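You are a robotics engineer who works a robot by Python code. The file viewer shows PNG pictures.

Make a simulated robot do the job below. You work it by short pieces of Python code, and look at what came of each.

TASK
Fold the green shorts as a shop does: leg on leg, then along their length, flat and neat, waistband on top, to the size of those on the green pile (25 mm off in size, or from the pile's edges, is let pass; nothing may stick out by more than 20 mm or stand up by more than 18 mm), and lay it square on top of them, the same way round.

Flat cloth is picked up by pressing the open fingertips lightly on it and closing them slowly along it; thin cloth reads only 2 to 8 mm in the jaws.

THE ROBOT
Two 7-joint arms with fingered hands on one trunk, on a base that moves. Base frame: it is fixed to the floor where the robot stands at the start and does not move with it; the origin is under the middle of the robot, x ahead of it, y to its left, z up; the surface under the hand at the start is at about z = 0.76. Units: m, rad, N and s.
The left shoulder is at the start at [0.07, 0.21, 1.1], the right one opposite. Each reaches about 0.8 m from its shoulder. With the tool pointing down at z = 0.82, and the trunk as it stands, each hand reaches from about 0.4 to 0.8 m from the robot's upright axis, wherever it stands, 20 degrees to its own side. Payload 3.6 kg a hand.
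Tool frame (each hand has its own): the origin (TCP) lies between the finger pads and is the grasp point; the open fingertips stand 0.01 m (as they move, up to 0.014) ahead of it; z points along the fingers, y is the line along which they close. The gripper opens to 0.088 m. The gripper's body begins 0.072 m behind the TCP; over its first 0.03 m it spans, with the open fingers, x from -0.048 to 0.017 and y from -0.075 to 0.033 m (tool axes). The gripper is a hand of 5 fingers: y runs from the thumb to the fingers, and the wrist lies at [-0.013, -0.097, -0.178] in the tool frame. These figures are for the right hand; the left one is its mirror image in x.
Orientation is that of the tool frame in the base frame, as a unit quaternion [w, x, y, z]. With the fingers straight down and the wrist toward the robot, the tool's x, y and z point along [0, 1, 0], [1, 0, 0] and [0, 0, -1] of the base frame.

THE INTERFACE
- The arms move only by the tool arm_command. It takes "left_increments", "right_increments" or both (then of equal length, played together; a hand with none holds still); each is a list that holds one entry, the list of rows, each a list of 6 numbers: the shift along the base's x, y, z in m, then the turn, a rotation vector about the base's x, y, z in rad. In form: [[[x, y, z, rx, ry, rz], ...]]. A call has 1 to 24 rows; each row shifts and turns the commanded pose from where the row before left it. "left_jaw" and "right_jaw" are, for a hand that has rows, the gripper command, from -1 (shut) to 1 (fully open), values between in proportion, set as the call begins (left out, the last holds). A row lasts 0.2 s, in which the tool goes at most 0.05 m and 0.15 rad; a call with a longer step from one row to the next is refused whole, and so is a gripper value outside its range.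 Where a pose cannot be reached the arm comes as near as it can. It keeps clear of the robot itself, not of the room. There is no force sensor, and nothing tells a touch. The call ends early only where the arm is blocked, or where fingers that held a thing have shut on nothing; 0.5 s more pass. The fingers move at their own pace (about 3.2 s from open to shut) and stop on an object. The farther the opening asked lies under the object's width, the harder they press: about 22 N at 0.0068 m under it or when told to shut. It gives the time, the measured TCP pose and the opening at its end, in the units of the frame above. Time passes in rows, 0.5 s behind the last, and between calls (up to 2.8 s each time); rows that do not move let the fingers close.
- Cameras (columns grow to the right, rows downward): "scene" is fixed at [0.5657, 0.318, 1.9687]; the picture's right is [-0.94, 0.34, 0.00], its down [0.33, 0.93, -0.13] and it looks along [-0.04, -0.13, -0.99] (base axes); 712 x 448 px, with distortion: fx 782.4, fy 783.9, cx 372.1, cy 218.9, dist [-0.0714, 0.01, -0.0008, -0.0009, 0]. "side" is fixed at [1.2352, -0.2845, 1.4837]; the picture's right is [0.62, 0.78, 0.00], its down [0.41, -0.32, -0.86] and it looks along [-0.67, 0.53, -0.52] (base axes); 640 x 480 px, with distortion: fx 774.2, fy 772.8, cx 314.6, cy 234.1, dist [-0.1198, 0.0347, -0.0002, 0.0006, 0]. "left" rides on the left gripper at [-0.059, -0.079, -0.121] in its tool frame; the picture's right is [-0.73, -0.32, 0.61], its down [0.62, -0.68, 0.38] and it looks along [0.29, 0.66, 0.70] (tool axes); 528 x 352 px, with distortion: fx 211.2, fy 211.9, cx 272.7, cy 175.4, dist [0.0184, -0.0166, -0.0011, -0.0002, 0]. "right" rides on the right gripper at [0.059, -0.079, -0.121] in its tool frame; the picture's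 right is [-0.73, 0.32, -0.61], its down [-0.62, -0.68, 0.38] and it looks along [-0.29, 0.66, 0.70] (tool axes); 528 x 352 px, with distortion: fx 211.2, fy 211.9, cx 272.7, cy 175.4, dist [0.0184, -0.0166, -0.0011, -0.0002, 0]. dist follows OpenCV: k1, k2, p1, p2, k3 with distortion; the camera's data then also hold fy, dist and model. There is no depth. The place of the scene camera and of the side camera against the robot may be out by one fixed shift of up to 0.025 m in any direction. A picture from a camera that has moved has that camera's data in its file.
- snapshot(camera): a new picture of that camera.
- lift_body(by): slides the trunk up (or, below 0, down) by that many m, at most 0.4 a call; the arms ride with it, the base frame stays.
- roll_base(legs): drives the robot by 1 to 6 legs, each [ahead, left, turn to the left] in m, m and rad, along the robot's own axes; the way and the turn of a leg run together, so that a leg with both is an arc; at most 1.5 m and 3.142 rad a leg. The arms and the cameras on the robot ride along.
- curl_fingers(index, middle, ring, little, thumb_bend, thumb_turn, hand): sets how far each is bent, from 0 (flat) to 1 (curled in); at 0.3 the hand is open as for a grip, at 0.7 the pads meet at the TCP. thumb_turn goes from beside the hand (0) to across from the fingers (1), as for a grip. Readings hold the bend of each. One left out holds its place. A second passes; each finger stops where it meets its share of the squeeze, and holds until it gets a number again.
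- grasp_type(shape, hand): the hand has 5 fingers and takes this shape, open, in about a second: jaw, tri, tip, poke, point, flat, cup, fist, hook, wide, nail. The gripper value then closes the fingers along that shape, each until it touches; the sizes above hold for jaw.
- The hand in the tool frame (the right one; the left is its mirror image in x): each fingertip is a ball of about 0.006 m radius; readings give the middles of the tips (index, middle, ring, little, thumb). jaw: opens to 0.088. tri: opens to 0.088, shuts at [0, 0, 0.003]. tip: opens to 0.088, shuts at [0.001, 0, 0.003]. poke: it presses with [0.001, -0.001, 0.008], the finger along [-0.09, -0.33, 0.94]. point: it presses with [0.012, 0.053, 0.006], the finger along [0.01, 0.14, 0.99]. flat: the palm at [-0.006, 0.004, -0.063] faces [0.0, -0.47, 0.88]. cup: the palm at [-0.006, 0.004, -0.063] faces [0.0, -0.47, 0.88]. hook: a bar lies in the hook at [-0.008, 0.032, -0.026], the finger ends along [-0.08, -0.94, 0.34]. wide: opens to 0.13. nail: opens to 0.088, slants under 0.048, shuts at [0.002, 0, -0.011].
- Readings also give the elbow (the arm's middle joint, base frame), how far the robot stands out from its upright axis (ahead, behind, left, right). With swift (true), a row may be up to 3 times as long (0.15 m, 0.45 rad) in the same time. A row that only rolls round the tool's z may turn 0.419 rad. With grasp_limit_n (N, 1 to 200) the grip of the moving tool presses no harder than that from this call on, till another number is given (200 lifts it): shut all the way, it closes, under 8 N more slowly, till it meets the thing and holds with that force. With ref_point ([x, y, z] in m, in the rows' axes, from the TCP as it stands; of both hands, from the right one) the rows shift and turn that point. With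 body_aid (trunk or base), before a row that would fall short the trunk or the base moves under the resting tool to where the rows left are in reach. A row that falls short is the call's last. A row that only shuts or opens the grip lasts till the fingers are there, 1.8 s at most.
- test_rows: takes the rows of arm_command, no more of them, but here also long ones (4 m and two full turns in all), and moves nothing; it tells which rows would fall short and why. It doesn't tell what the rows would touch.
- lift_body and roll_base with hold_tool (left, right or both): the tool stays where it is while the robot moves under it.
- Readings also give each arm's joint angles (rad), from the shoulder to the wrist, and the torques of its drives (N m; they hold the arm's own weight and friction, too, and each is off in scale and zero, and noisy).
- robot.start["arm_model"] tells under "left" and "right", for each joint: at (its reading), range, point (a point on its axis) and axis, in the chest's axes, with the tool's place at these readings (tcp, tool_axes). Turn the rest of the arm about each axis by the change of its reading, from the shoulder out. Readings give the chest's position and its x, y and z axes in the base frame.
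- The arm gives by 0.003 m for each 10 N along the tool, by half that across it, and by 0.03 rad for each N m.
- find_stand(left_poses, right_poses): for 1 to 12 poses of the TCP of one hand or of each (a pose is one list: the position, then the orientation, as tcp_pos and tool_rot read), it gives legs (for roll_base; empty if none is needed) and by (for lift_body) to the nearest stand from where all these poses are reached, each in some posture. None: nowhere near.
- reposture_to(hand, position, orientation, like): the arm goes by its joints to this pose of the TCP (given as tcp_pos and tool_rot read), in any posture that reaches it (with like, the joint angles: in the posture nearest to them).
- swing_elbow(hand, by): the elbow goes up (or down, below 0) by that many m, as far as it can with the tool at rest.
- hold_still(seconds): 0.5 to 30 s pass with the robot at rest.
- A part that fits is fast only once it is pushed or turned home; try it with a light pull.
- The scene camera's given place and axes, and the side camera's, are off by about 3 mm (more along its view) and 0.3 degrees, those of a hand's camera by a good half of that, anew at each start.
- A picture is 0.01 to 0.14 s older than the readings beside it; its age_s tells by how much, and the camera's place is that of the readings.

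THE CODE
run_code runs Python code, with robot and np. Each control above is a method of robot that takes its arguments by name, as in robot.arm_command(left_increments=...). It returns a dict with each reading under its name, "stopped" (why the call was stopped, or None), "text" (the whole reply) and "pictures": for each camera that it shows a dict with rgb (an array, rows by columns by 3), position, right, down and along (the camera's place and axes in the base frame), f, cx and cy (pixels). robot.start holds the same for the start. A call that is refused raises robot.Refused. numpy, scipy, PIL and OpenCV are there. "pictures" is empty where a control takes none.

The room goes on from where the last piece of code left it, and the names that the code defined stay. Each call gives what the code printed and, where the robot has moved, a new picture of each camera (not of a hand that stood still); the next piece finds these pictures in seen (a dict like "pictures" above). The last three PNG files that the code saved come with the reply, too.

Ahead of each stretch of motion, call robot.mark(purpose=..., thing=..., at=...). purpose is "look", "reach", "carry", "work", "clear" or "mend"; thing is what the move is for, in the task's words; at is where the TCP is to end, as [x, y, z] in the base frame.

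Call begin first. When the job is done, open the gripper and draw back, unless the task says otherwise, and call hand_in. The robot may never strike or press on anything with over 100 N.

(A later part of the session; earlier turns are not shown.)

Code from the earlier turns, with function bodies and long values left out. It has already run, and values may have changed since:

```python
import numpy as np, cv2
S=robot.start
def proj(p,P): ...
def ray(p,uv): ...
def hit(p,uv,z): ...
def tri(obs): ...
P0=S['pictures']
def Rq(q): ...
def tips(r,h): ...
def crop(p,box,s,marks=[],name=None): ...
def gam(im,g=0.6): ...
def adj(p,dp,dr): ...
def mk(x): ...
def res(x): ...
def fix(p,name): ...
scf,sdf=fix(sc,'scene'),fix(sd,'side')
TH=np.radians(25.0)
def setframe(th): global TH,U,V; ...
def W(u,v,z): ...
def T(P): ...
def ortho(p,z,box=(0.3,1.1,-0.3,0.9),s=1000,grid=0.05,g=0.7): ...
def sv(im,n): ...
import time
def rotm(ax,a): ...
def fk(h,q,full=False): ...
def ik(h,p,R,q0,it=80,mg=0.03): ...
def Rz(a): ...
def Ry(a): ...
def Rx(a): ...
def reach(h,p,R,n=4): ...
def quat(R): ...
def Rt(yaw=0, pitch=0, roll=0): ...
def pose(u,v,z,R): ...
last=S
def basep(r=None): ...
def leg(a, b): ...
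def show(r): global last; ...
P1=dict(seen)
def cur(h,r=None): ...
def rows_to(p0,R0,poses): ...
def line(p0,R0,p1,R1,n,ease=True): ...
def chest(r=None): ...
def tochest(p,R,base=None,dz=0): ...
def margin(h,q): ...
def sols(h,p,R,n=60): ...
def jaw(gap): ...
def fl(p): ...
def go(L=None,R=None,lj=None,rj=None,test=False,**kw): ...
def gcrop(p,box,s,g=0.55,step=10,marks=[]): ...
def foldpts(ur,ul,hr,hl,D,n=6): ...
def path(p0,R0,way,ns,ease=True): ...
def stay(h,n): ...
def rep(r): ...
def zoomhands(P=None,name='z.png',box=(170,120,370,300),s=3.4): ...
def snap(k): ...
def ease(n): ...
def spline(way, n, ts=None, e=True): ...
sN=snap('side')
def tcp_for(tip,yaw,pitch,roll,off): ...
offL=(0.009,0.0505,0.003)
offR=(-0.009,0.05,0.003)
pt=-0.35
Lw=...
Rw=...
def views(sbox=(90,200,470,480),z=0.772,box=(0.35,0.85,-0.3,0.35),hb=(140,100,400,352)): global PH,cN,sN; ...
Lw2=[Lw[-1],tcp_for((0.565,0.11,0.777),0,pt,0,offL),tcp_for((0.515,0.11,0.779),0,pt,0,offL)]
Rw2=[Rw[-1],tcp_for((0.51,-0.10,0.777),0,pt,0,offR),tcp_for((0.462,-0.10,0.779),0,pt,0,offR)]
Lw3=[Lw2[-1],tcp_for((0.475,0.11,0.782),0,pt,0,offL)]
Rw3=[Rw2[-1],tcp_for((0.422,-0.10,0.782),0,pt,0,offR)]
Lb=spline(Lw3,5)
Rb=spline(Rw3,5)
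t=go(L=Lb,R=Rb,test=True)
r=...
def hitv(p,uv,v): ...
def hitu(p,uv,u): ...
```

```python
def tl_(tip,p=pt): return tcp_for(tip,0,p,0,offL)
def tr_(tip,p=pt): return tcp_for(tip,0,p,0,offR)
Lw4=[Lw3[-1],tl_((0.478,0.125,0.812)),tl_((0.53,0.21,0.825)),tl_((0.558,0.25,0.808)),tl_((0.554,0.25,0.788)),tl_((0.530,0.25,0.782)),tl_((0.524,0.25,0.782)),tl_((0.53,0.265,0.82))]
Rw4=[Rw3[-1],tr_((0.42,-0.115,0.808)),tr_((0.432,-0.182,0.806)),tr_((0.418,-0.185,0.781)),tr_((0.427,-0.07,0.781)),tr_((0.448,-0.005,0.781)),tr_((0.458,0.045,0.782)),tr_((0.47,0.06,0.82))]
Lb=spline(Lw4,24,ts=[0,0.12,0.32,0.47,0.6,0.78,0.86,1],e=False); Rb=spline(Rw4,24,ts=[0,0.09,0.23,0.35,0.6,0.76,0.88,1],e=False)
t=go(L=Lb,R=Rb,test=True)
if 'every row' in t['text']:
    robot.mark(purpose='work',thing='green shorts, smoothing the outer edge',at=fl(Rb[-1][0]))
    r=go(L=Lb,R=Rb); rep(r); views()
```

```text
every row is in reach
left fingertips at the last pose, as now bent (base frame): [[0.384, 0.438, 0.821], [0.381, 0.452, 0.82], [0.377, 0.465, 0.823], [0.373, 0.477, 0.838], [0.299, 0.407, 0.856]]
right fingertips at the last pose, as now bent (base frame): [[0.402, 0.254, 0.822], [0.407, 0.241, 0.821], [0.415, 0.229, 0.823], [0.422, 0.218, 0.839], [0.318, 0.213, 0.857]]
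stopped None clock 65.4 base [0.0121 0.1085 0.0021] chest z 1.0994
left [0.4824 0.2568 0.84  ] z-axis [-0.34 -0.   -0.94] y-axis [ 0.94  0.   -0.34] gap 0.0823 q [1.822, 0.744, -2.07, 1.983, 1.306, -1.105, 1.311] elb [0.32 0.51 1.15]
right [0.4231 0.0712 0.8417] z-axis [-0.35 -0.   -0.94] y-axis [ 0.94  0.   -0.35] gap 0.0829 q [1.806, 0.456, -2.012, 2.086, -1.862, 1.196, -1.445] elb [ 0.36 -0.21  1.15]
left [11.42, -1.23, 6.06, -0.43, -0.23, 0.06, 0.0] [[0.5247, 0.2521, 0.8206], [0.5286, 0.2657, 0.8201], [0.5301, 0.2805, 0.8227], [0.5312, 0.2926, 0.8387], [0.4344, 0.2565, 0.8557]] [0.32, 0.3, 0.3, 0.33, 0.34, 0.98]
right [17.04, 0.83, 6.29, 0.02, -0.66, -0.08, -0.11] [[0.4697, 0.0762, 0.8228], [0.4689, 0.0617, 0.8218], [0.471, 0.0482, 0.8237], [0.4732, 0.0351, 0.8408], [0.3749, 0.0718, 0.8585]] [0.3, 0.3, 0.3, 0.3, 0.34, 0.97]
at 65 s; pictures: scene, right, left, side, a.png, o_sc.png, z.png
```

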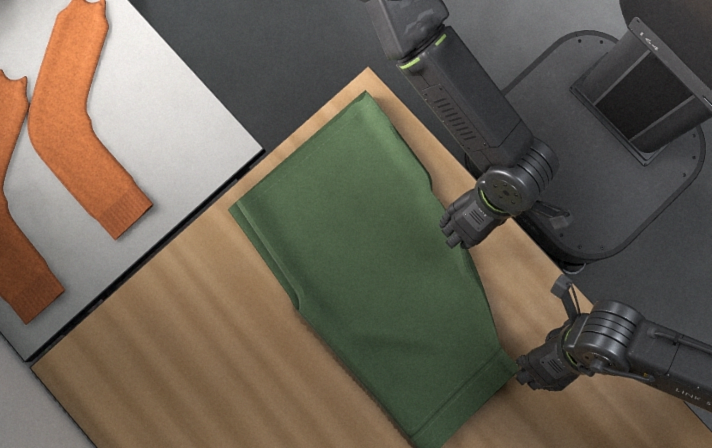

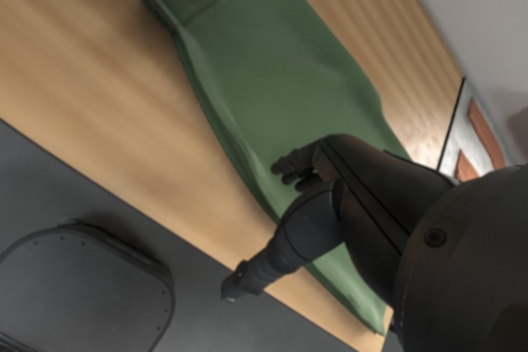

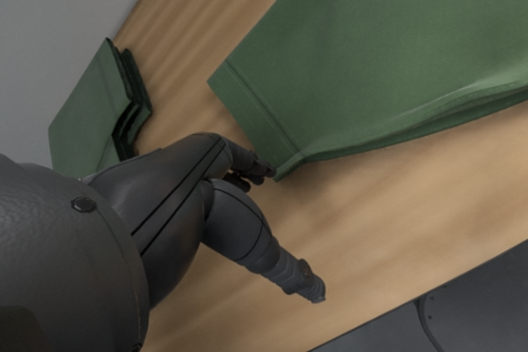

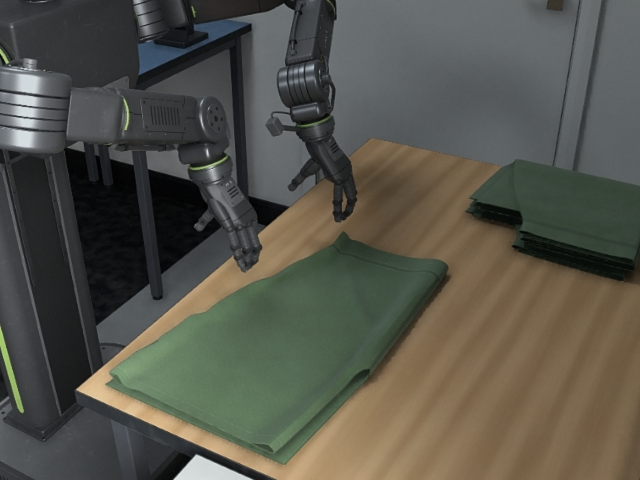

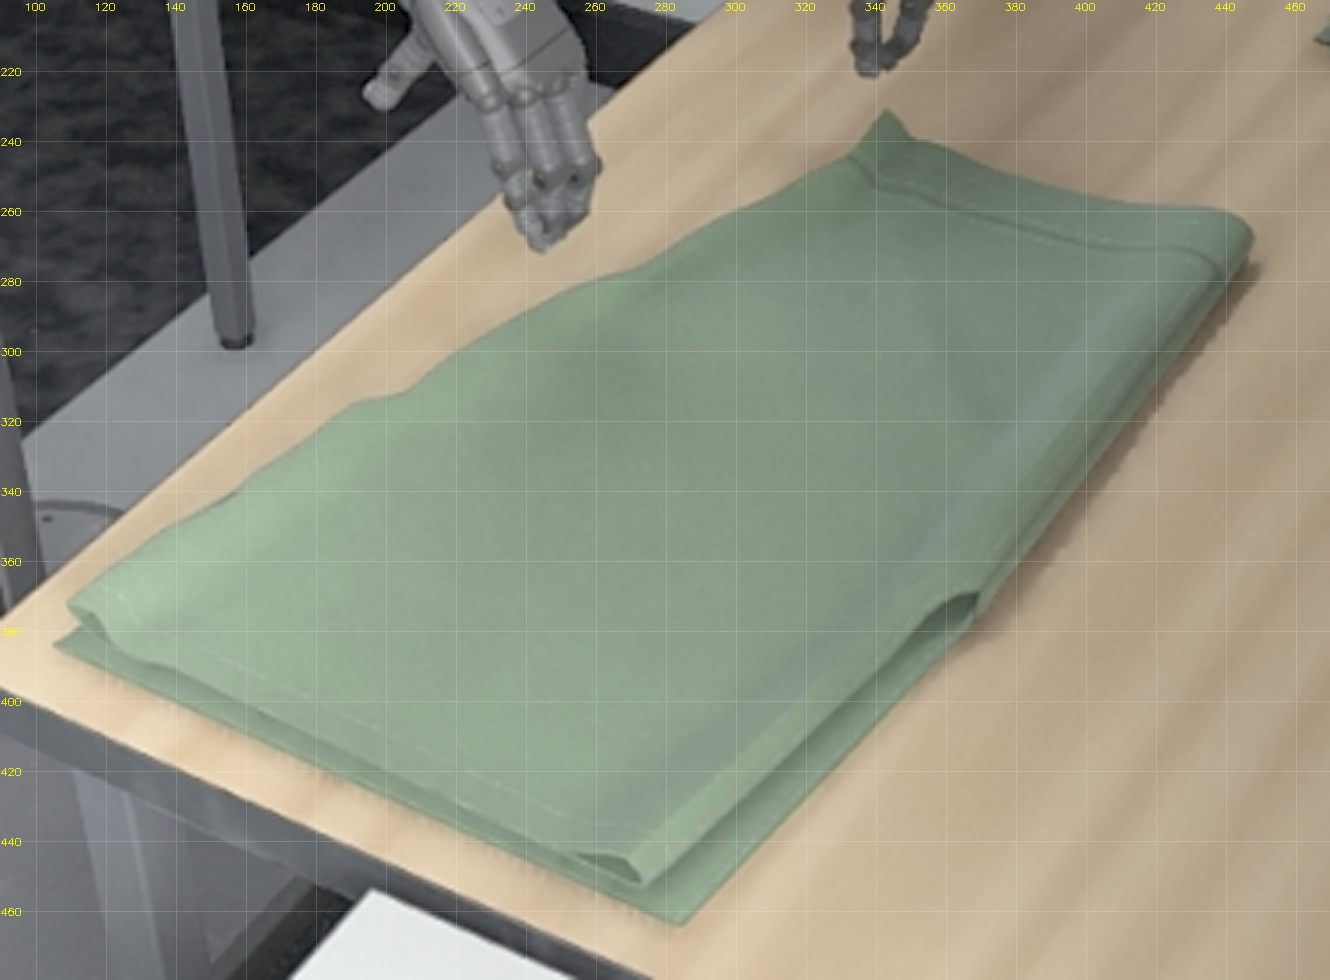

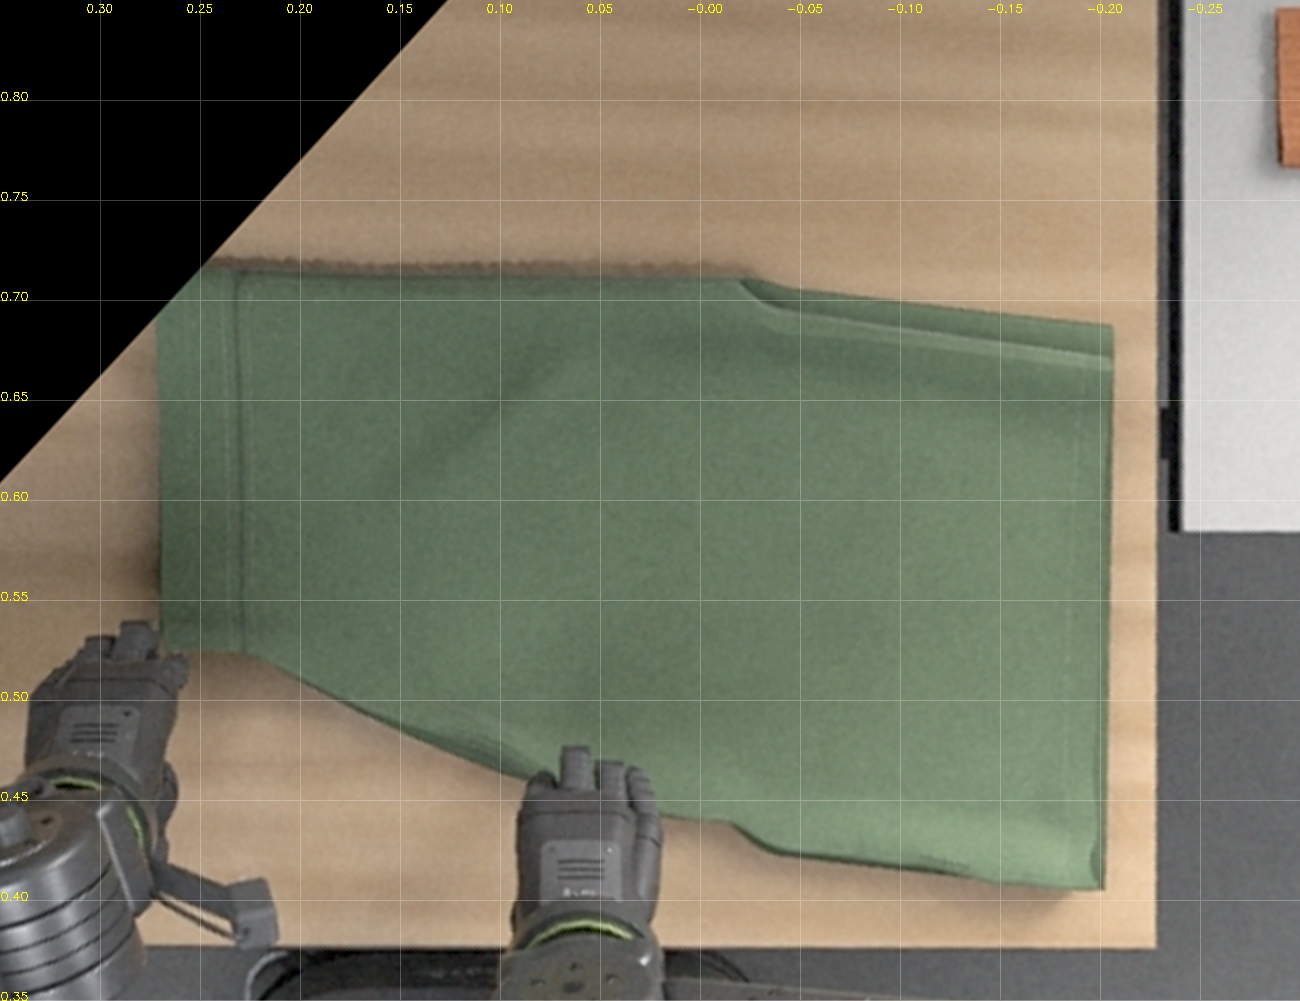

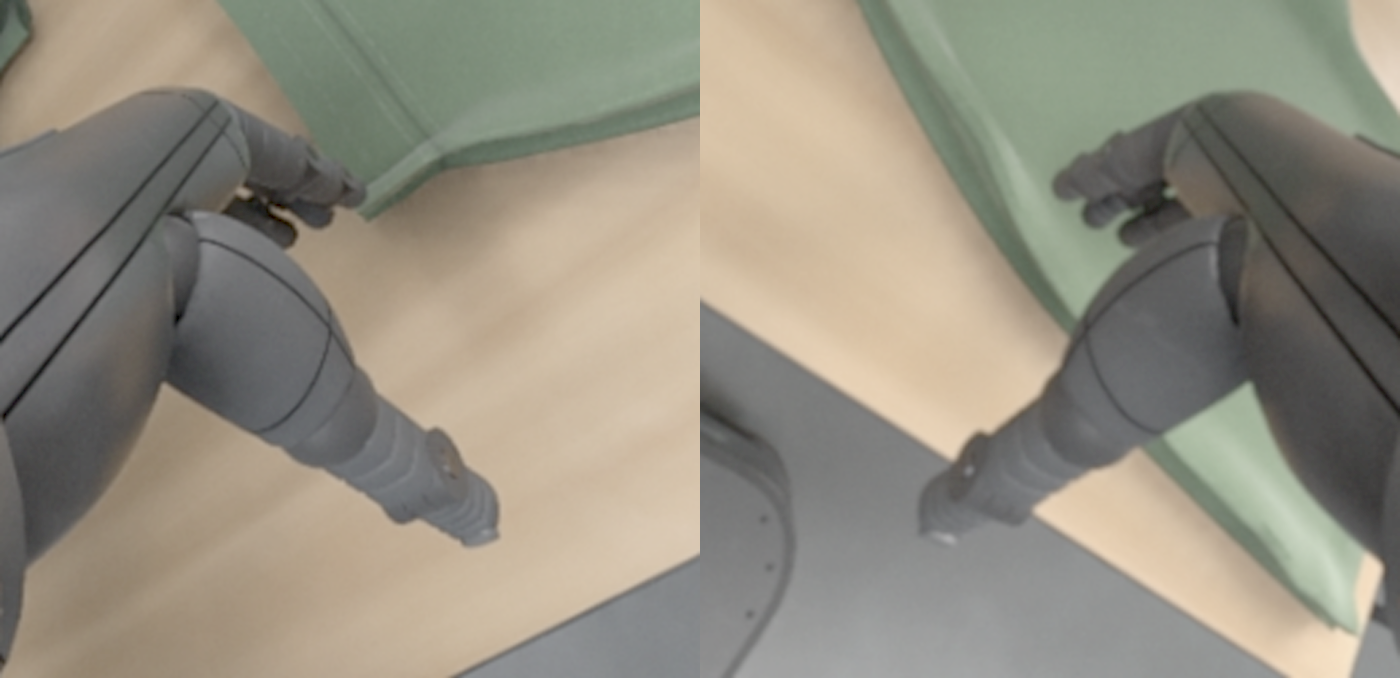

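```python
def chestpose(base,dz=0):
    c=W(base[0],base[1],1.10+dz)+np.array([0,0.002,0]); return c,Rz(TH+base[2])
def ikb(h,p,R,base,q0,dz=0,it=60):
    c,C=chestpose(base,dz); return ik(h,C.T@(p-c),C.T@R,q0,it,mg=0.08)
SEED={'left':[[1.5,0.6,-1.9,1.6,0.8,-0.9,1.3],[1.5,0.6,-1.9,1.6,1.6,-0.9,-0.5],[1.5,0.6,-1.9,1.6,0.0,-0.9,2.2],[1.5,0.6,-1.9,1.6,-1.6,0.9,-1.5],[1.5,0.6,-1.9,1.6,-1.6,0.9,1.5]]}
SEED['right']=SEED['left']
def best(h,p,R,base,dz=0):
    out=None
    for s in SEED[h]:
        q,e=ikb(h,p,R,base,s,dz)
        if e<1e-3: return q
    return None
H=np.pi/2
KL=[(0.685,0.255,0.77,-H,0,0),(0.685,0.335,0.80,-H,0,-0.3),(0.685,0.09,1.02,-H,0,0),(0.685,-0.13,0.825,-H,0,1.0)]
KR=[(0.552,0.255,0.77,H,0,0),(0.552,0.335,0.80,H,0,-0.3),(0.552,0.09,1.02,H,0,0),(0.552,-0.13,0.825,H,0,1.0)]
t0=time.time()
for bu in [0.10,0.17]:
  for hd in [0,-0.3]:
    for bv in [-0.15,-0.05,0.03,0.11,0.2]:
        s=''
        for h,K in(('left',KL),('right',KR)):
            s+=''.join('#' if best(h,W(*k[:3]),Rt(*k[3:]),(bu,bv,hd)) is not None else '.' for k in K)+' '
        print(bu,hd,bv,s)
print(time.time()-t0)
```

```text
0.1 0 -0.15 .... ..## 
0.1 0 -0.05 #.#. ..## 
0.1 0 0.03 #.#. #.## 
0.1 0 0.11 ###. #.#. 
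0.1 0 0.2 ###. ###. 
0.1 -0.3 -0.15 ...# ...# 
0.1 -0.3 -0.05 #.#. ..## 
0.1 -0.3 0.03 ###. ..## 
0.1 -0.3 0.11 ###. #.#. 
0.1 -0.3 0.2 ###. #.#. 
0.17 0 -0.15 #.## ..## 
0.17 0 -0.05 #.#. ..## 
0.17 0 0.03 ###. #.## 
0.17 0 0.11 ###. ###. 
0.17 0 0.2 ###. ###. 
0.17 -0.3 -0.15 #..# ...# 
0.17 -0.3 -0.05 #.## ..## 
0.17 -0.3 0.03 ###. ..## 
0.17 -0.3 0.11 ###. #.#. 
0.17 -0.3 0.2 ###. ###. 
16.499776363372803
at 65 s; pictures: none, as the robot has not moved
```

```python
def handcam(h,p,R):
    ref=P0[h]; p0,R0=cur(h,S); q=dict(ref)
    q['position']=p+R@R0.T@(ref['position']-p0)
    for a in['right','down','along']: q[a]=R@R0.T@ref[a]
    return q
cam=handcam('right',W(0.3755,-0.0898,0.8033),Rt(pitch=-0.345))
for uv in[(206,209),(206,214)]: print(np.round(T(hit(cam,uv,0.0)),3))
for uv in [(113,428),(127.5,430),(143,440)]: print(np.round(hitu(sdf,uv,0.41),3),np.round(hitu(sdf,uv,0.45),3))
KL=[(0.675,0.255,0.77,-H,0,0),(0.675,0.345,0.80,-H,0,-0.2),(0.675,0.24,0.90,-H,0,0),(0.675,0.1,1.02,-H,0,0.1),(0.675,-0.01,0.93,-H,0,0.5),(0.675,-0.12,0.825,-H,0,0.9)]
KR=[(0.552,)+k[1:3]+(H,)+k[4:] for k in KL]
for bu in [0.11,0.13]:
    for bv in [-0.22,-0.17,-0.12,-0.07,0.0,0.1,0.15,0.2,0.25]:
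        s=''
        for h,K in(('left',KL),('right',KR)):
            s+=''.join('#' if best(h,W(*k[:3]),Rt(*k[3:]),(bu,bv,0)) is not None else '.' for k in K)+' '
        print(bu,bv,s)
for h,K in(('left',KL),('right',KR)):
    q=np.array(last[h+'_joint angles'])
    for k,bv in zip(K,[0.18,0.18,0.18,0.0,-0.17,-0.17]):
        q,e=ikb(h,W(*k[:3]),Rt(*k[3:]),(0.12,bv,0),q,it=150); print(h,np.round(q,2),round(e,4))
```

```text
[ 0.432 -0.177  0.   ]
[ 0.415 -0.19   0.   ]
[ 0.41  -0.209  0.69 ] [ 0.45  -0.244  0.741]
[ 0.41  -0.183  0.663] [ 0.45  -0.22   0.716]
[ 0.41  -0.157  0.619] [ 0.45  -0.195  0.674]
0.11 -0.22 ....## ....## 
0.11 -0.17 ...### ...### 
0.11 -0.12 ...##. ...### 
0.11 -0.07 #.###. ...### 
0.11 0.0 #.###. #.#### 
0.11 0.1 ####.. #.#### 
0.11 0.15 ####.. #####. 
0.11 0.2 ####.. #####. 
0.11 0.25 ####.. #####. 
0.13 -0.22 ....## ....## 
0.13 -0.17 ...### ...### 
0.13 -0.12 #.#### ...### 
0.13 -0.07 #.###. ...### 
0.13 0.0 #.###. #.#### 
0.13 0.1 #####. ###### 
0.13 0.15 ####.. #####. 
0.13 0.2 ####.. #####. 
0.13 0.25 ####.. #####. 
left [ 1.37  0.51 -1.74  1.22  2.11 -0.89 -1.14] 0.0
left [ 1.29  0.74 -1.57  1.2   2.32 -1.05 -1.45] 0.0001
left [ 1.6   0.55 -1.7   1.35  2.13 -1.03 -0.94] 0.0
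left [ 1.84  0.57 -1.67  1.3   2.19 -1.31 -0.87] 0.0
left [ 1.83  0.53 -1.9   1.35  1.95 -1.33 -0.82] 0.0
left [ 1.69 -0.09 -2.23  0.93  1.94 -1.33 -0.66] 0.0001
right [ 1.86  0.04 -2.49  1.7  -2.78 -0.11 -1.79] 0.0151
right [ 2.08 -0.32 -2.49  1.61 -2.78 -0.15 -1.4 ] 0.0546
right [ 2.25  0.07 -2.49  1.85 -2.78 -0.29 -1.57] 0.017
right [ 2.49  0.03 -2.45  1.73 -2.71 -0.56 -1.41] 0.0
right [ 1.84  0.25 -2.09  1.74 -2.72 -0.19 -1.87] 0.0
right [ 1.2   0.64 -1.85  1.64 -2.78 -0.6  -2.41] 0.0001
at 65 s; pictures: none, as the robot has not moved
```

```python
def shift(P,du,dv): return [(p-du*U-dv*V,R) for p,R in P]
b0=basep(); B1=np.array([0.115,0.09]); d1=B1-b0[:2]; B2=np.array([0.115,-0.15]); d2=B2-b0[:2]
l0=Lw4[-1]; r0=Rw4[-1]
l1=(l0[0]+d1[0],l0[1]+d1[1])+l0[2:]; r1=(r0[0]+d1[0],r0[1]+d1[1])+r0[2:]
La=spline([l1,(0.64,0.27,0.85,-0.8,-0.15,0),(0.675,0.255,0.81,-H,0,0)],6)
Ra=spline([r1,(0.535,0.13,0.85,0.8,-0.15,0),(0.552,0.255,0.81,H,0,0)],6)
K1=[(0.255,0.77,0),(0.255,0.85,-0.1),(0.245,0.92,-0.1),(0.17,0.99,0),(0.09,1.02,0.1)]
K2=[(0.09,1.02,0.1),(0.03,0.97,0.3),(-0.04,0.90,0.6),(-0.13,0.82,0.9)]
mkL=lambda K:[(W(0.675,v,z),Rt(-H,0,ro)) for v,z,ro in K]
mkR=lambda K:[(W(0.552,v,z),Rt(H,0,ro)) for v,z,ro in K]
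t=go(L=shift(La+mkL(K1),*d1)+shift(mkL(K2),*d2),R=shift(Ra+mkR(K1),*d1)+shift(mkR(K2),*d2),test=True)
for k,bv in [((0.552,0.255,0.77,H,0,0),0.09),((0.552,0.245,0.92,H,0,-0.1),0.09),((0.552,0.09,1.02,H,0,0.1),0.09),((0.552,-0.13,0.82,H,0,0.9),-0.15)]:
    c,C=chestpose((0.115,bv,0)); ss=sols('right',C.T@(W(*k[:3])-c),C.T@Rt(*k[3:]),50); ss.sort(key=lambda q:-margin('right',q).min()); print(k)
    for q in ss[:14:2]: print('  ',np.round(q,2),np.round(margin('right',q).min(),2),np.round(fk('right',q,True)[2][3],2))
```

```text
right hand would fall short: row 12 (row 12: the arm would meet the robot's body; short by 0.006 m and 0.0 rad; another posture of the arm reaches the last pose; with body_aid the robot looks for a place from which the rows are in reach)
left fingertips at the last pose, as now bent (base frame): [[0.48, 0.317, 0.781], [0.494, 0.32, 0.779], [0.508, 0.323, 0.78], [0.522, 0.32, 0.793], [0.462, 0.372, 0.858]]
right fingertips at the last pose, as now bent (base frame): [[0.344, 0.324, 0.859], [0.356, 0.33, 0.858], [0.37, 0.334, 0.861], [0.387, 0.326, 0.868], [0.373, 0.268, 0.78]]
(0.552, 0.255, 0.77, 1.5707963267948966, 0, 0)
   [ 1.3   0.07 -1.73  1.39  1.52 -0.73 -0.3 ] 0.47 [ 0.36 -0.21 -0.08]
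   [ 1.63 -0.06 -2.17  1.4   2.08 -0.38 -0.46] 0.34 [ 0.37 -0.17  0.  ]
   [ 1.71 -0.12 -2.28  1.39 -0.76  0.29  2.49] 0.28 [ 0.37 -0.15  0.02]
   [ 0.88  0.02 -1.16  1.39 -2.06  1.17  2.69] 0.25 [ 0.31 -0.19 -0.19]
   [ 1.76 -0.17 -2.37  1.4  -0.42  0.25  2.24] 0.19 [ 0.36 -0.14  0.04]
   [ 0.74 -0.06 -0.97  1.39  0.92 -1.31 -0.54] 0.11 [ 0.29 -0.17 -0.21]
   [ 0.69 -0.1  -0.89  1.4  -2.29  1.36  2.56] 0.06 [ 0.28 -0.16 -0.22]
(0.552, 0.245, 0.92, 1.5707963267948966, 0, -0.1)
   [ 1.74  0.07 -1.76  1.5   1.87 -0.87 -0.22] 0.47 [ 0.37 -0.21  0.05]
   [ 2.1  -0.09 -2.21  1.5  -0.53  0.54  2.53] 0.31 [ 0.34 -0.16  0.14]
   [ 2.12 -0.1  -2.23  1.5  -0.47  0.53  2.49] 0.3 [ 0.33 -0.16  0.14]
   [ 1.33  0.05 -1.27  1.5  -1.74  1.3   2.96] 0.05 [ 0.37 -0.2  -0.06]
   [ 2.31 -0.29 -2.49  1.5  -2.83 -0.51 -1.22] 0.03 [ 0.3  -0.11  0.18]
   [ 1.51  0.08 -1.49  1.5  -1.54  1.11  2.97] 0.03 [ 0.38 -0.21 -0.01]
(0.552, 0.09, 1.02, 1.5707963267948966, 0, 0.1)
   [ 2.18  0.58 -2.06  1.87 -0.62  0.7   2.4 ] 0.51 [ 0.3  -0.36  0.14]
   [ 1.79  0.66 -1.56  1.87 -1.07  0.96  2.71] 0.3 [ 0.32 -0.38  0.06]
   [ 2.37  0.47 -2.31  1.87 -0.24  0.62  2.09] 0.26 [ 0.28 -0.33  0.19]
   [ 1.35  0.56 -1.02  1.87  1.74 -1.33 -0.3 ] 0.08 [ 0.34 -0.35 -0.04]
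   [ 1.32  0.54 -0.97  1.87 -1.43  1.37  2.85] 0.05 [ 0.34 -0.35 -0.05]
   [ 1.3   0.53 -0.95  1.87  1.7  -1.38 -0.29] 0.03 [ 0.34 -0.35 -0.06]
   [ 1.3   0.53 -0.95  1.87  1.7  -1.38 -0.29] 0.03 [ 0.34 -0.35 -0.06]
(0.552, -0.13, 0.82, 1.5707963267948966, 0, 0.9)
   [ 1.1   0.71 -1.71  1.62  0.14  0.66  0.9 ] 0.76 [ 0.29 -0.39 -0.12]
   [ 0.76  0.69 -1.24  1.62 -0.44  0.7   1.32] 0.71 [ 0.25 -0.39 -0.18]
   [ 0.61  0.63 -1.01  1.62 -0.7   0.78  1.5 ] 0.64 [ 0.23 -0.37 -0.21]
   [ 0.47  0.54 -0.79  1.62 -0.93  0.89  1.64] 0.53 [ 0.21 -0.35 -0.23]
   [ 1.37  0.64 -2.11  1.62  0.62  0.75  0.56] 0.46 [ 0.32 -0.37 -0.07]
   [ 0.37  0.43 -0.59  1.62  2.02 -1.02 -1.4 ] 0.4 [ 0.19 -0.32 -0.26]
   [ 1.44  0.6  -2.22  1.62 -2.4  -0.79 -2.67] 0.33 [ 0.33 -0.37 -0.05]
at 65 s; pictures: scene, side
```

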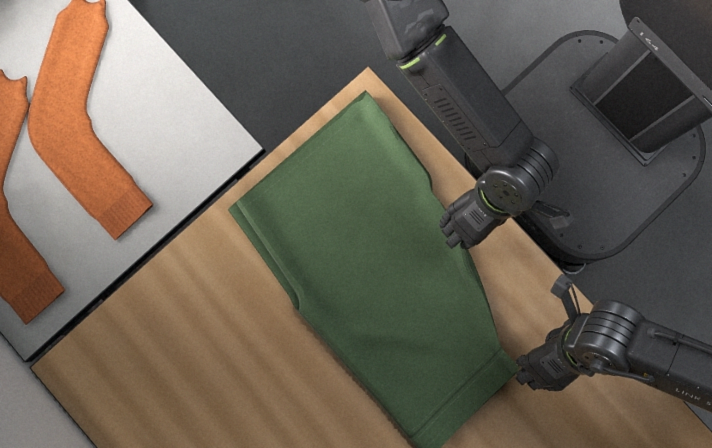

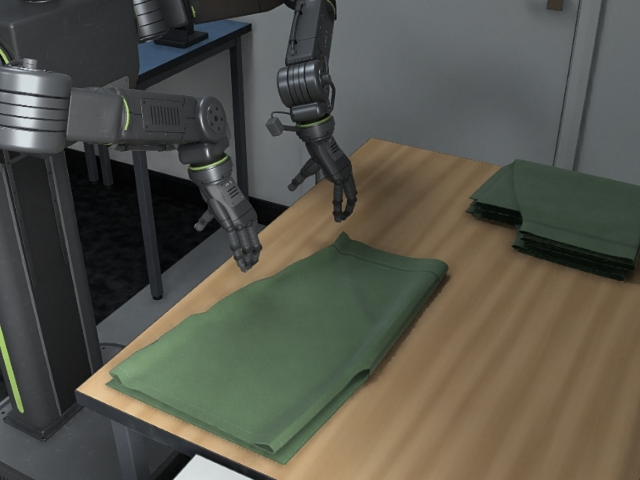

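```python
B1=np.array([0.118,0.07]); d1=B1-b0[:2]; B2=np.array([0.118,-0.15]); d2=B2-b0[:2]
l1=(l0[0]+d1[0],l0[1]+d1[1])+l0[2:]; r1=(r0[0]+d1[0],r0[1]+d1[1])+r0[2:]
La=spline([l1,(0.645,0.26,0.85,-0.8,-0.15,0),(0.675,0.255,0.81,-H,0,0)],6)
Ra=spline([r1,(0.535,0.11,0.85,0.8,-0.15,0),(0.552,0.255,0.81,H,0,0)],6)
K1=[(0.255,0.77,0),(0.255,0.85,-0.1),(0.245,0.92,-0.1),(0.17,0.99,0),(0.09,1.02,0.1),(0.035,0.975,0.3)]
K2=[(0.035,0.975,0.3),(-0.04,0.90,0.6),(-0.13,0.82,0.9),(-0.19,0.82,0.9)]
t=go(L=shift(La+mkL(K1),*d1)+shift(mkL(K2),*d2),R=shift(Ra+mkR(K1),*d1)+shift(mkR(K2),*d2),test=True)
print(t.keys())
```

```text
left hand would fall short: row 16 (row 16: joint 2, 6 at its end (1 is at the shoulder); short by 0.017 m and 0.0 rad; no clear posture reaches the last pose from here; it does with the base 0.0 m ahead and -0.1 to the left; it does with the tool turned by [-0.122, -0.175, -0.14] rad about the base axes; with body_aid the robot looks for a place from which the rows are in reach)
right hand would fall short: row 8, 9 (row 8: the arm would meet the robot's body; short by 0.029 m and 0.035 rad; another posture of the arm reaches the last pose; with body_aid the robot looks for a place from which the rows are in reach)
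left fingertips at the last pose, as now bent (base frame): [[0.501, 0.26, 0.781], [0.515, 0.264, 0.779], [0.529, 0.267, 0.78], [0.543, 0.264, 0.793], [0.482, 0.316, 0.858]]
right fingertips at the last pose, as now bent (base frame): [[0.364, 0.268, 0.859], [0.377, 0.274, 0.858], [0.39, 0.278, 0.861], [0.408, 0.27, 0.868], [0.394, 0.211, 0.78]]
dict_keys(['stopped', 'text', 'left hand would fall short', 'right hand would fall short', 'left fingertips at the last pose, as now bent (base frame)', 'right fingertips at the last pose, as now bent (base frame)', 'pictures'])
at 65 s; pictures: scene, side
```

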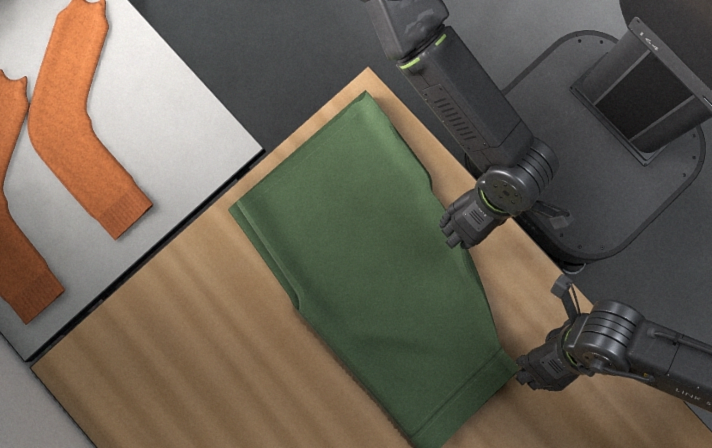

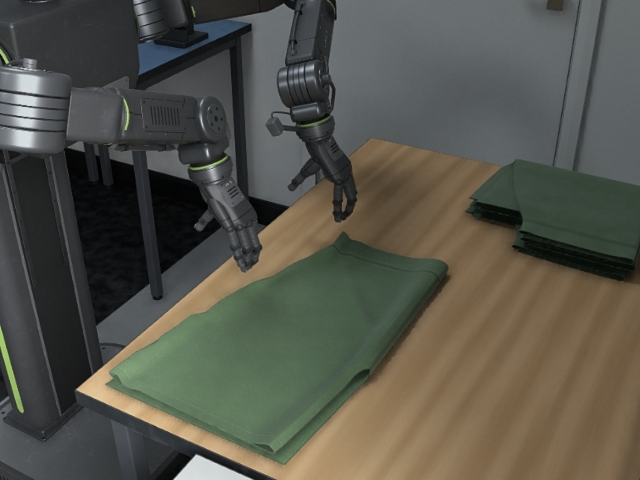

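```python
B1=np.array([0.118,0.11]); d1=B1-b0[:2]; B2=np.array([0.118,-0.16]); d2=B2-b0[:2]
l1=(l0[0]+d1[0],l0[1]+d1[1])+l0[2:]; r1=(r0[0]+d1[0],r0[1]+d1[1])+r0[2:]
La=spline([l1,(0.645,0.28,0.85,-0.8,-0.15,0),(0.675,0.255,0.81,-H,0,0)],6)
Ra=spline([r1,(0.535,0.13,0.85,0.8,-0.15,0),(0.552,0.255,0.81,H,0,0)],6)
K1=[(0.255,0.77,0),(0.255,0.85,0),(0.245,0.92,0),(0.17,0.99,0.05),(0.09,1.02,0.15),(0.035,0.975,0.35)]
K2=[(0.035,0.975,0.35),(-0.04,0.90,0.6),(-0.13,0.82,0.9),(-0.17,0.82,0.9)]
t=go(L=shift(La+mkL(K1),*d1)+shift(mkL(K2),*d2),R=shift(Ra+mkR(K1),*d1)+shift(mkR(K2),*d2),test=True)
```

```text
right hand would fall short: row 11, 12 (row 11: joint 3, 5 at its end (1 is at the shoulder); short by 0.008 m and 0.0 rad; another posture of the arm reaches the last pose; with body_aid the robot looks for a place from which the rows are in reach)
left fingertips at the last pose, as now bent (base frame): [[0.489, 0.288, 0.781], [0.503, 0.292, 0.779], [0.517, 0.294, 0.78], [0.531, 0.291, 0.793], [0.47, 0.344, 0.858]]
right fingertips at the last pose, as now bent (base frame): [[0.352, 0.295, 0.859], [0.365, 0.302, 0.858], [0.379, 0.305, 0.861], [0.396, 0.297, 0.868], [0.382, 0.239, 0.78]]
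at 65 s; pictures: scene, side
```

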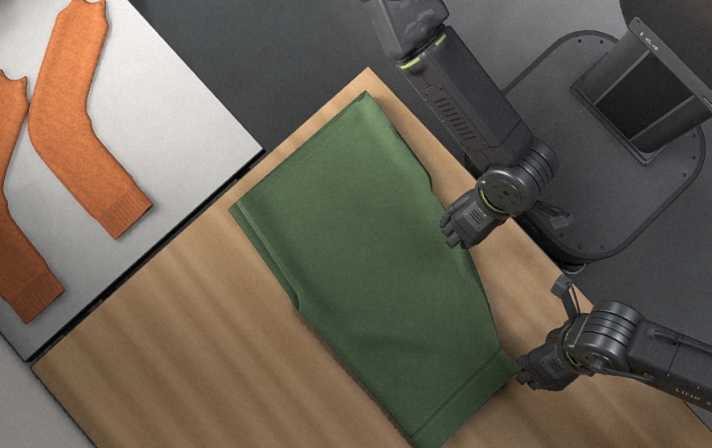

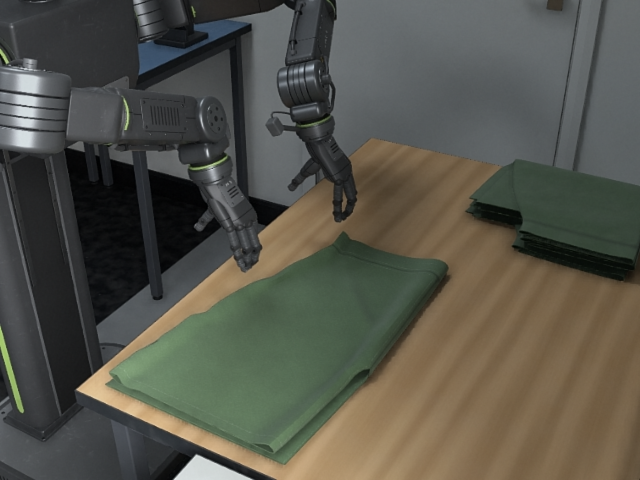

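```python
B=(0.118,0.11,0); c,C=chestpose(B)
q0=np.array(last['right_joint angles'])
for like in ([1.55,0.15,-1.8,1.55,1.7,-0.8,-0.25],[1.9,0.0,-2.2,1.55,-0.65,0.5,2.5]):
  for tgt in [(0.545,0.20,0.87)]:
    qg,e=ik('right',C.T@(W(*tgt)-c),C.T@Rt(H),like); print(np.round(qg,2),e)
    for s in np.linspace(0,1,9):
        p,R,P,A=fk('right',q0+(qg-q0)*s,True); print('  ',np.round(T(c+C@p),3),np.round(T(C@R[:,2]),2))
q=np.array([1.3,0.07,-1.73,1.39,1.52,-0.73,-0.3])
for (v,z,ro),bv in zip(K1+K2,[0.11]*6+[-0.16]*4):
    q,e=ikb('right',W(0.552,v,z),Rt(H,0,ro),(0.118,bv,0),q,it=150); print(np.round(q,2),round(e,4),np.round(fk('right',q,True)[2][3],2))
```

```text
[ 1.6   0.34 -1.77  1.76  1.69 -0.75 -0.22] 0.00015246815817092645
   [0.526 0.071 0.844] [-0.34  0.   -0.94]
   [0.461 0.136 0.86 ] [-0.64  0.39 -0.66]
   [0.437 0.203 0.911] [-0.62  0.75 -0.24]
   [0.462 0.256 0.968] [-0.27  0.96  0.1 ]
   [0.523 0.281 1.   ] [0.23 0.95 0.2 ]
   [0.587 0.277 0.992] [ 0.65  0.76 -0.02]
   [0.621 0.253 0.949] [ 0.77  0.47 -0.44]
   [0.605 0.224 0.898] [ 0.52  0.19 -0.84]
   [0.545 0.2   0.87 ] [ 0.  0. -1.]
[ 2.    0.15 -2.26  1.76 -0.71  0.34  2.5 ] 0.00010794574916525514
   [0.526 0.071 0.844] [-0.34  0.   -0.94]
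   [0.521 0.103 0.845] [-0.36  0.36 -0.86]
   [0.525 0.128 0.848] [-0.21  0.63 -0.74]
   [0.535 0.144 0.851] [ 0.06  0.75 -0.66]
   [0.545 0.153 0.853] [ 0.34  0.67 -0.65]
   [0.55  0.158 0.853] [ 0.51  0.46 -0.72]
   [0.549 0.165 0.854] [ 0.5   0.2  -0.84]
   [0.546 0.178 0.859] [ 0.3   0.02 -0.95]
   [0.545 0.2   0.87 ] [ 0. -0. -1.]
[ 1.31  0.14 -1.74  1.47  1.51 -0.72 -0.28] 0.0 [ 0.36 -0.23 -0.08]
[ 1.45  0.17 -1.66  1.58  1.58 -0.83 -0.21] 0.0003 [ 0.37 -0.24 -0.04]
[ 1.56  0.21 -1.57  1.63  1.68 -0.93 -0.18] 0.0002 [ 0.37 -0.25 -0.  ]
[ 1.64  0.46 -1.45  1.8   1.83 -1.02 -0.26] 0.0 [ 0.35 -0.32  0.02]
[ 1.6   0.73 -1.34  1.91  1.98 -1.06 -0.43] 0.0 [ 0.31 -0.4   0.01]
[ 1.34  0.98 -1.26  1.97  2.13 -0.93 -0.77] 0.0 [ 0.26 -0.45 -0.04]
[ 1.52  0.19 -1.48  1.62  1.72 -0.67 -0.24] 0.0003 [ 0.37 -0.24 -0.01]
[ 1.15  0.49 -1.4   1.78  1.89 -0.48 -0.73] 0.0 [ 0.33 -0.33 -0.11]
[ 0.57  0.59 -0.96  1.63  2.36 -0.78 -1.59] 0.0 [ 0.23 -0.36 -0.22]
[ 0.54  0.67 -0.9   1.64  2.41 -0.85 -1.62] 0.0 [ 0.21 -0.39 -0.21]
at 65 s; pictures: none, as the robot has not moved
```

```python
for nm_,uv in [('leg1 foot',(157,299)),('leg2 foot',(244,226.5)),('leg3',(93,181)),('skirting',(255,222)),('skirting',(275,228)),('skirting',(170,190)),('skirting',(110,170)),('carpet edge',(80,340)),('carpet edge',(235,218))]:
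    print(nm_,np.round(T(hit(sdf,uv,0.0)),2))
a=ortho(P1['left'],0.0,box=(-0.5,1.3,0.3,2.2),s=350,grid=0.25,g=0.5); b=ortho(sN,0.0,box=(-1.5,0.3,0.3,2.2),s=350,grid=0.25,g=0.5)
sv(np.hstack([a,b]),'a.png')
sv(gam(crop(P1['left'],(130,200,380,352),5),0.5),'b.png')
print(np.round(T(hit(sdf,(371,138.5),0.76)),3))
```

```text
leg1 foot [-0.39  0.78 -0.  ]
leg2 foot [-0.39  1.31  0.  ]
leg3 [-1.16  1.32  0.  ]
skirting [-0.37  1.35  0.  ]
skirting [-0.28  1.35  0.  ]
skirting [-0.82  1.41  0.  ]
skirting [-1.16  1.43  0.  ]
carpet edge [-0.46  0.5   0.  ]
carpet edge [-0.46  1.34  0.  ]
[0.379 0.701 0.76 ]
at 65 s; pictures: a.png, b.png
```

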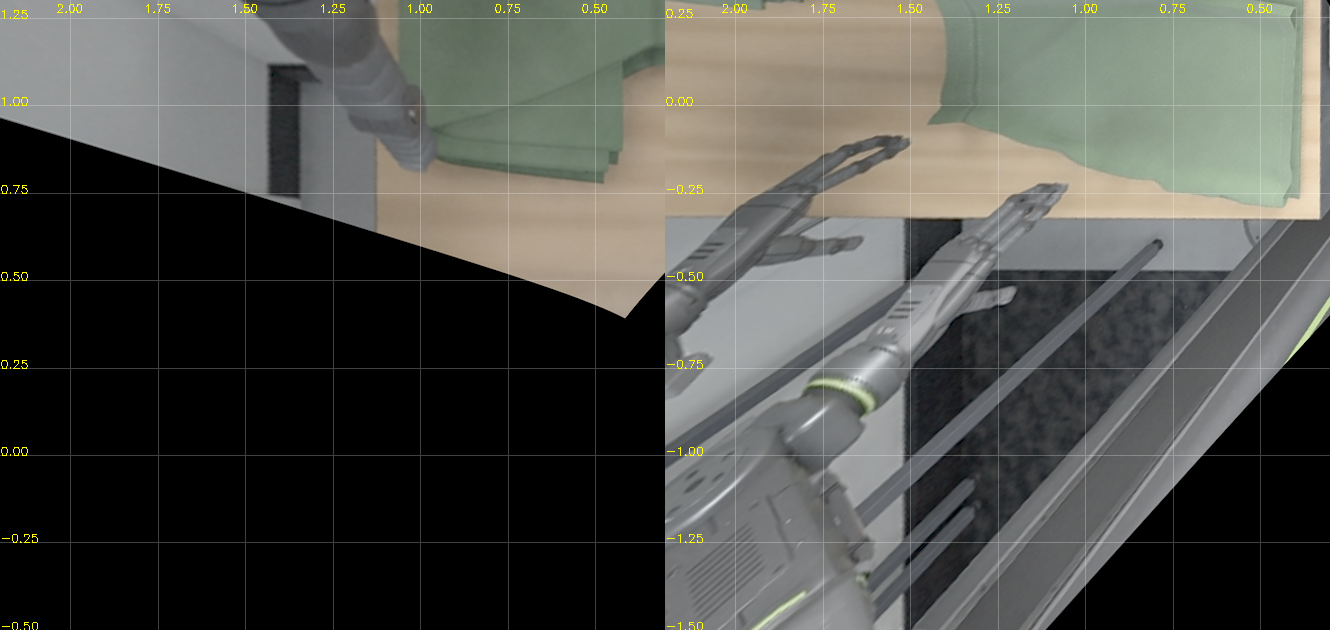

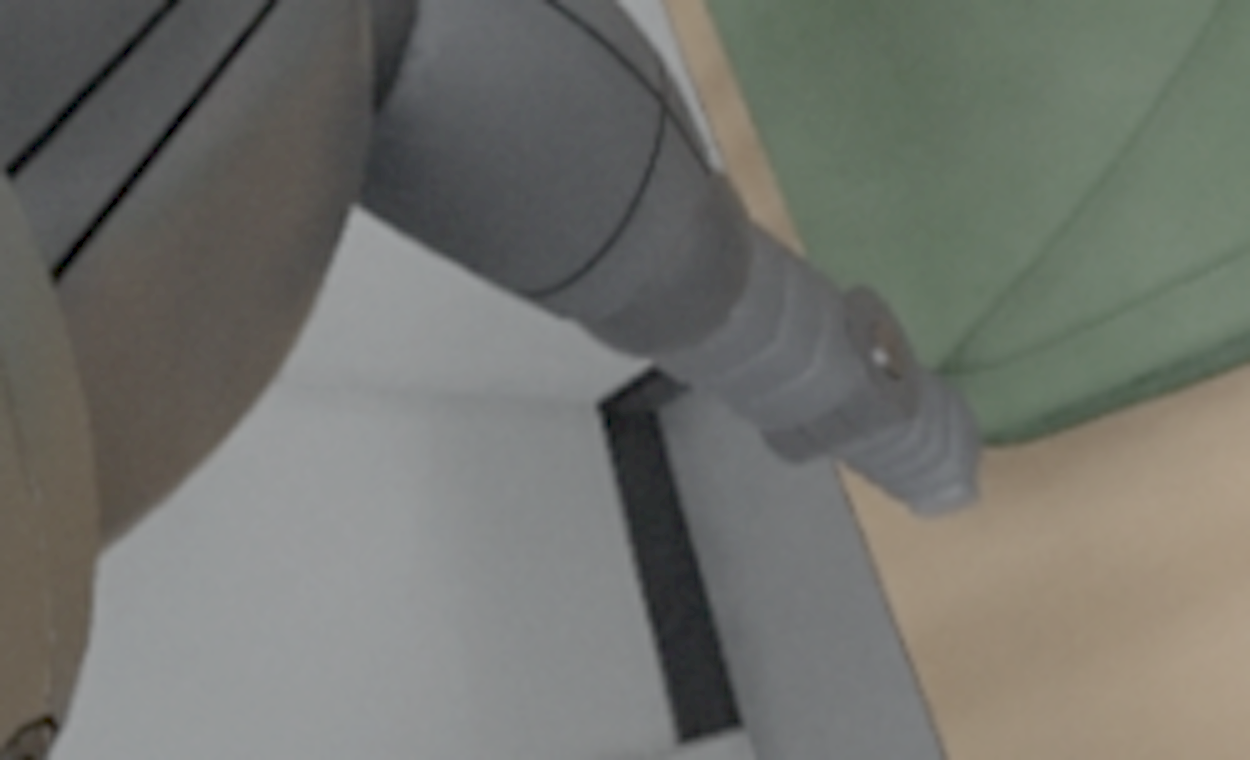

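```python
robot.mark(purpose='reach',thing='green shorts, waistband',at=fl(W(0.675,0.255,0.77)))
r=robot.roll_base(legs=[leg(basep(),(0.118,0.11,0))]); show(r)
CMD={'left':cur('left'),'right':cur('right')}
pl=T(CMD['left'][0])
La=spline([(pl[0],pl[1],pl[2],0,-0.345,0),(0.645,0.285,0.85,-0.8,-0.15,0),(0.68,0.30,0.85,-H,0,0)],15)
r=go(L=La,lj=jaw(0.05))
try:
    r=robot.reposture_to(hand='right',position=fl(W(0.535,0.17,0.875)),orientation=quat(Rt(H)),like=[1.6,0.34,-1.77,1.76,1.69,-0.75,-0.22]); show(r)
    CMD['right']=(W(0.535,0.17,0.875),Rt(H))
except robot.Refused as e: print('refused',e)
views(sbox=(250,130,530,340),box=(0.4,0.85,-0.1,0.45),hb=(100,60,440,352))
```

```text
stopped None clock 67.3 base [ 0.1163  0.1097 -0.0029] chest z 1.0994
left [0.5881 0.2577 0.8402] z-axis [-0.34  0.   -0.94] y-axis [ 0.94  0.   -0.34] gap 0.0823 q [1.822, 0.744, -2.07, 1.983, 1.304, -1.105, 1.312] elb [0.43 0.51 1.15]
right [0.5289 0.0711 0.8409] z-axis [-0.34 -0.   -0.94] y-axis [ 0.94 -0.   -0.34] gap 0.0829 q [1.805, 0.459, -2.014, 2.087, -1.869, 1.196, -1.443] elb [ 0.47 -0.21  1.15]
stopped None clock 70.8 base [ 0.1163  0.1097 -0.0029] chest z 1.0999
left [0.6803 0.2997 0.85  ] z-axis [-0.   -0.01 -1.  ] y-axis [ 0.   -1.    0.01] gap 0.05 q [1.489, 0.773, -1.667, 1.292, 2.176, -1.126, -1.239] elb [0.43 0.51 1.08]
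right [0.5294 0.0714 0.8407] z-axis [-0.34 -0.   -0.94] y-axis [ 0.94 -0.   -0.34] gap 0.0829 q [1.805, 0.459, -2.016, 2.087, -1.871, 1.196, -1.442] elb [ 0.47 -0.21  1.15]
stopped None clock 74.7 base [ 0.1163  0.1097 -0.0029] chest z 1.1023
left [0.6807 0.3    0.8493] z-axis [-0.   -0.01 -1.  ] y-axis [ 0.   -1.    0.01] gap 0.05 q [1.489, 0.77, -1.677, 1.286, 2.182, -1.119, -1.246] elb [0.43 0.51 1.08]
right [0.5353 0.1703 0.8745] z-axis [-0. -0. -1.] y-axis [ 0.  1. -0.] gap 0.0829 q [1.566, 0.457, -1.719, 1.883, 1.634, -0.792, -0.192] elb [ 0.48 -0.21  1.1 ]
at 75 s; pictures: scene, right, left, side, a.png, o_sc.png, z.png
```

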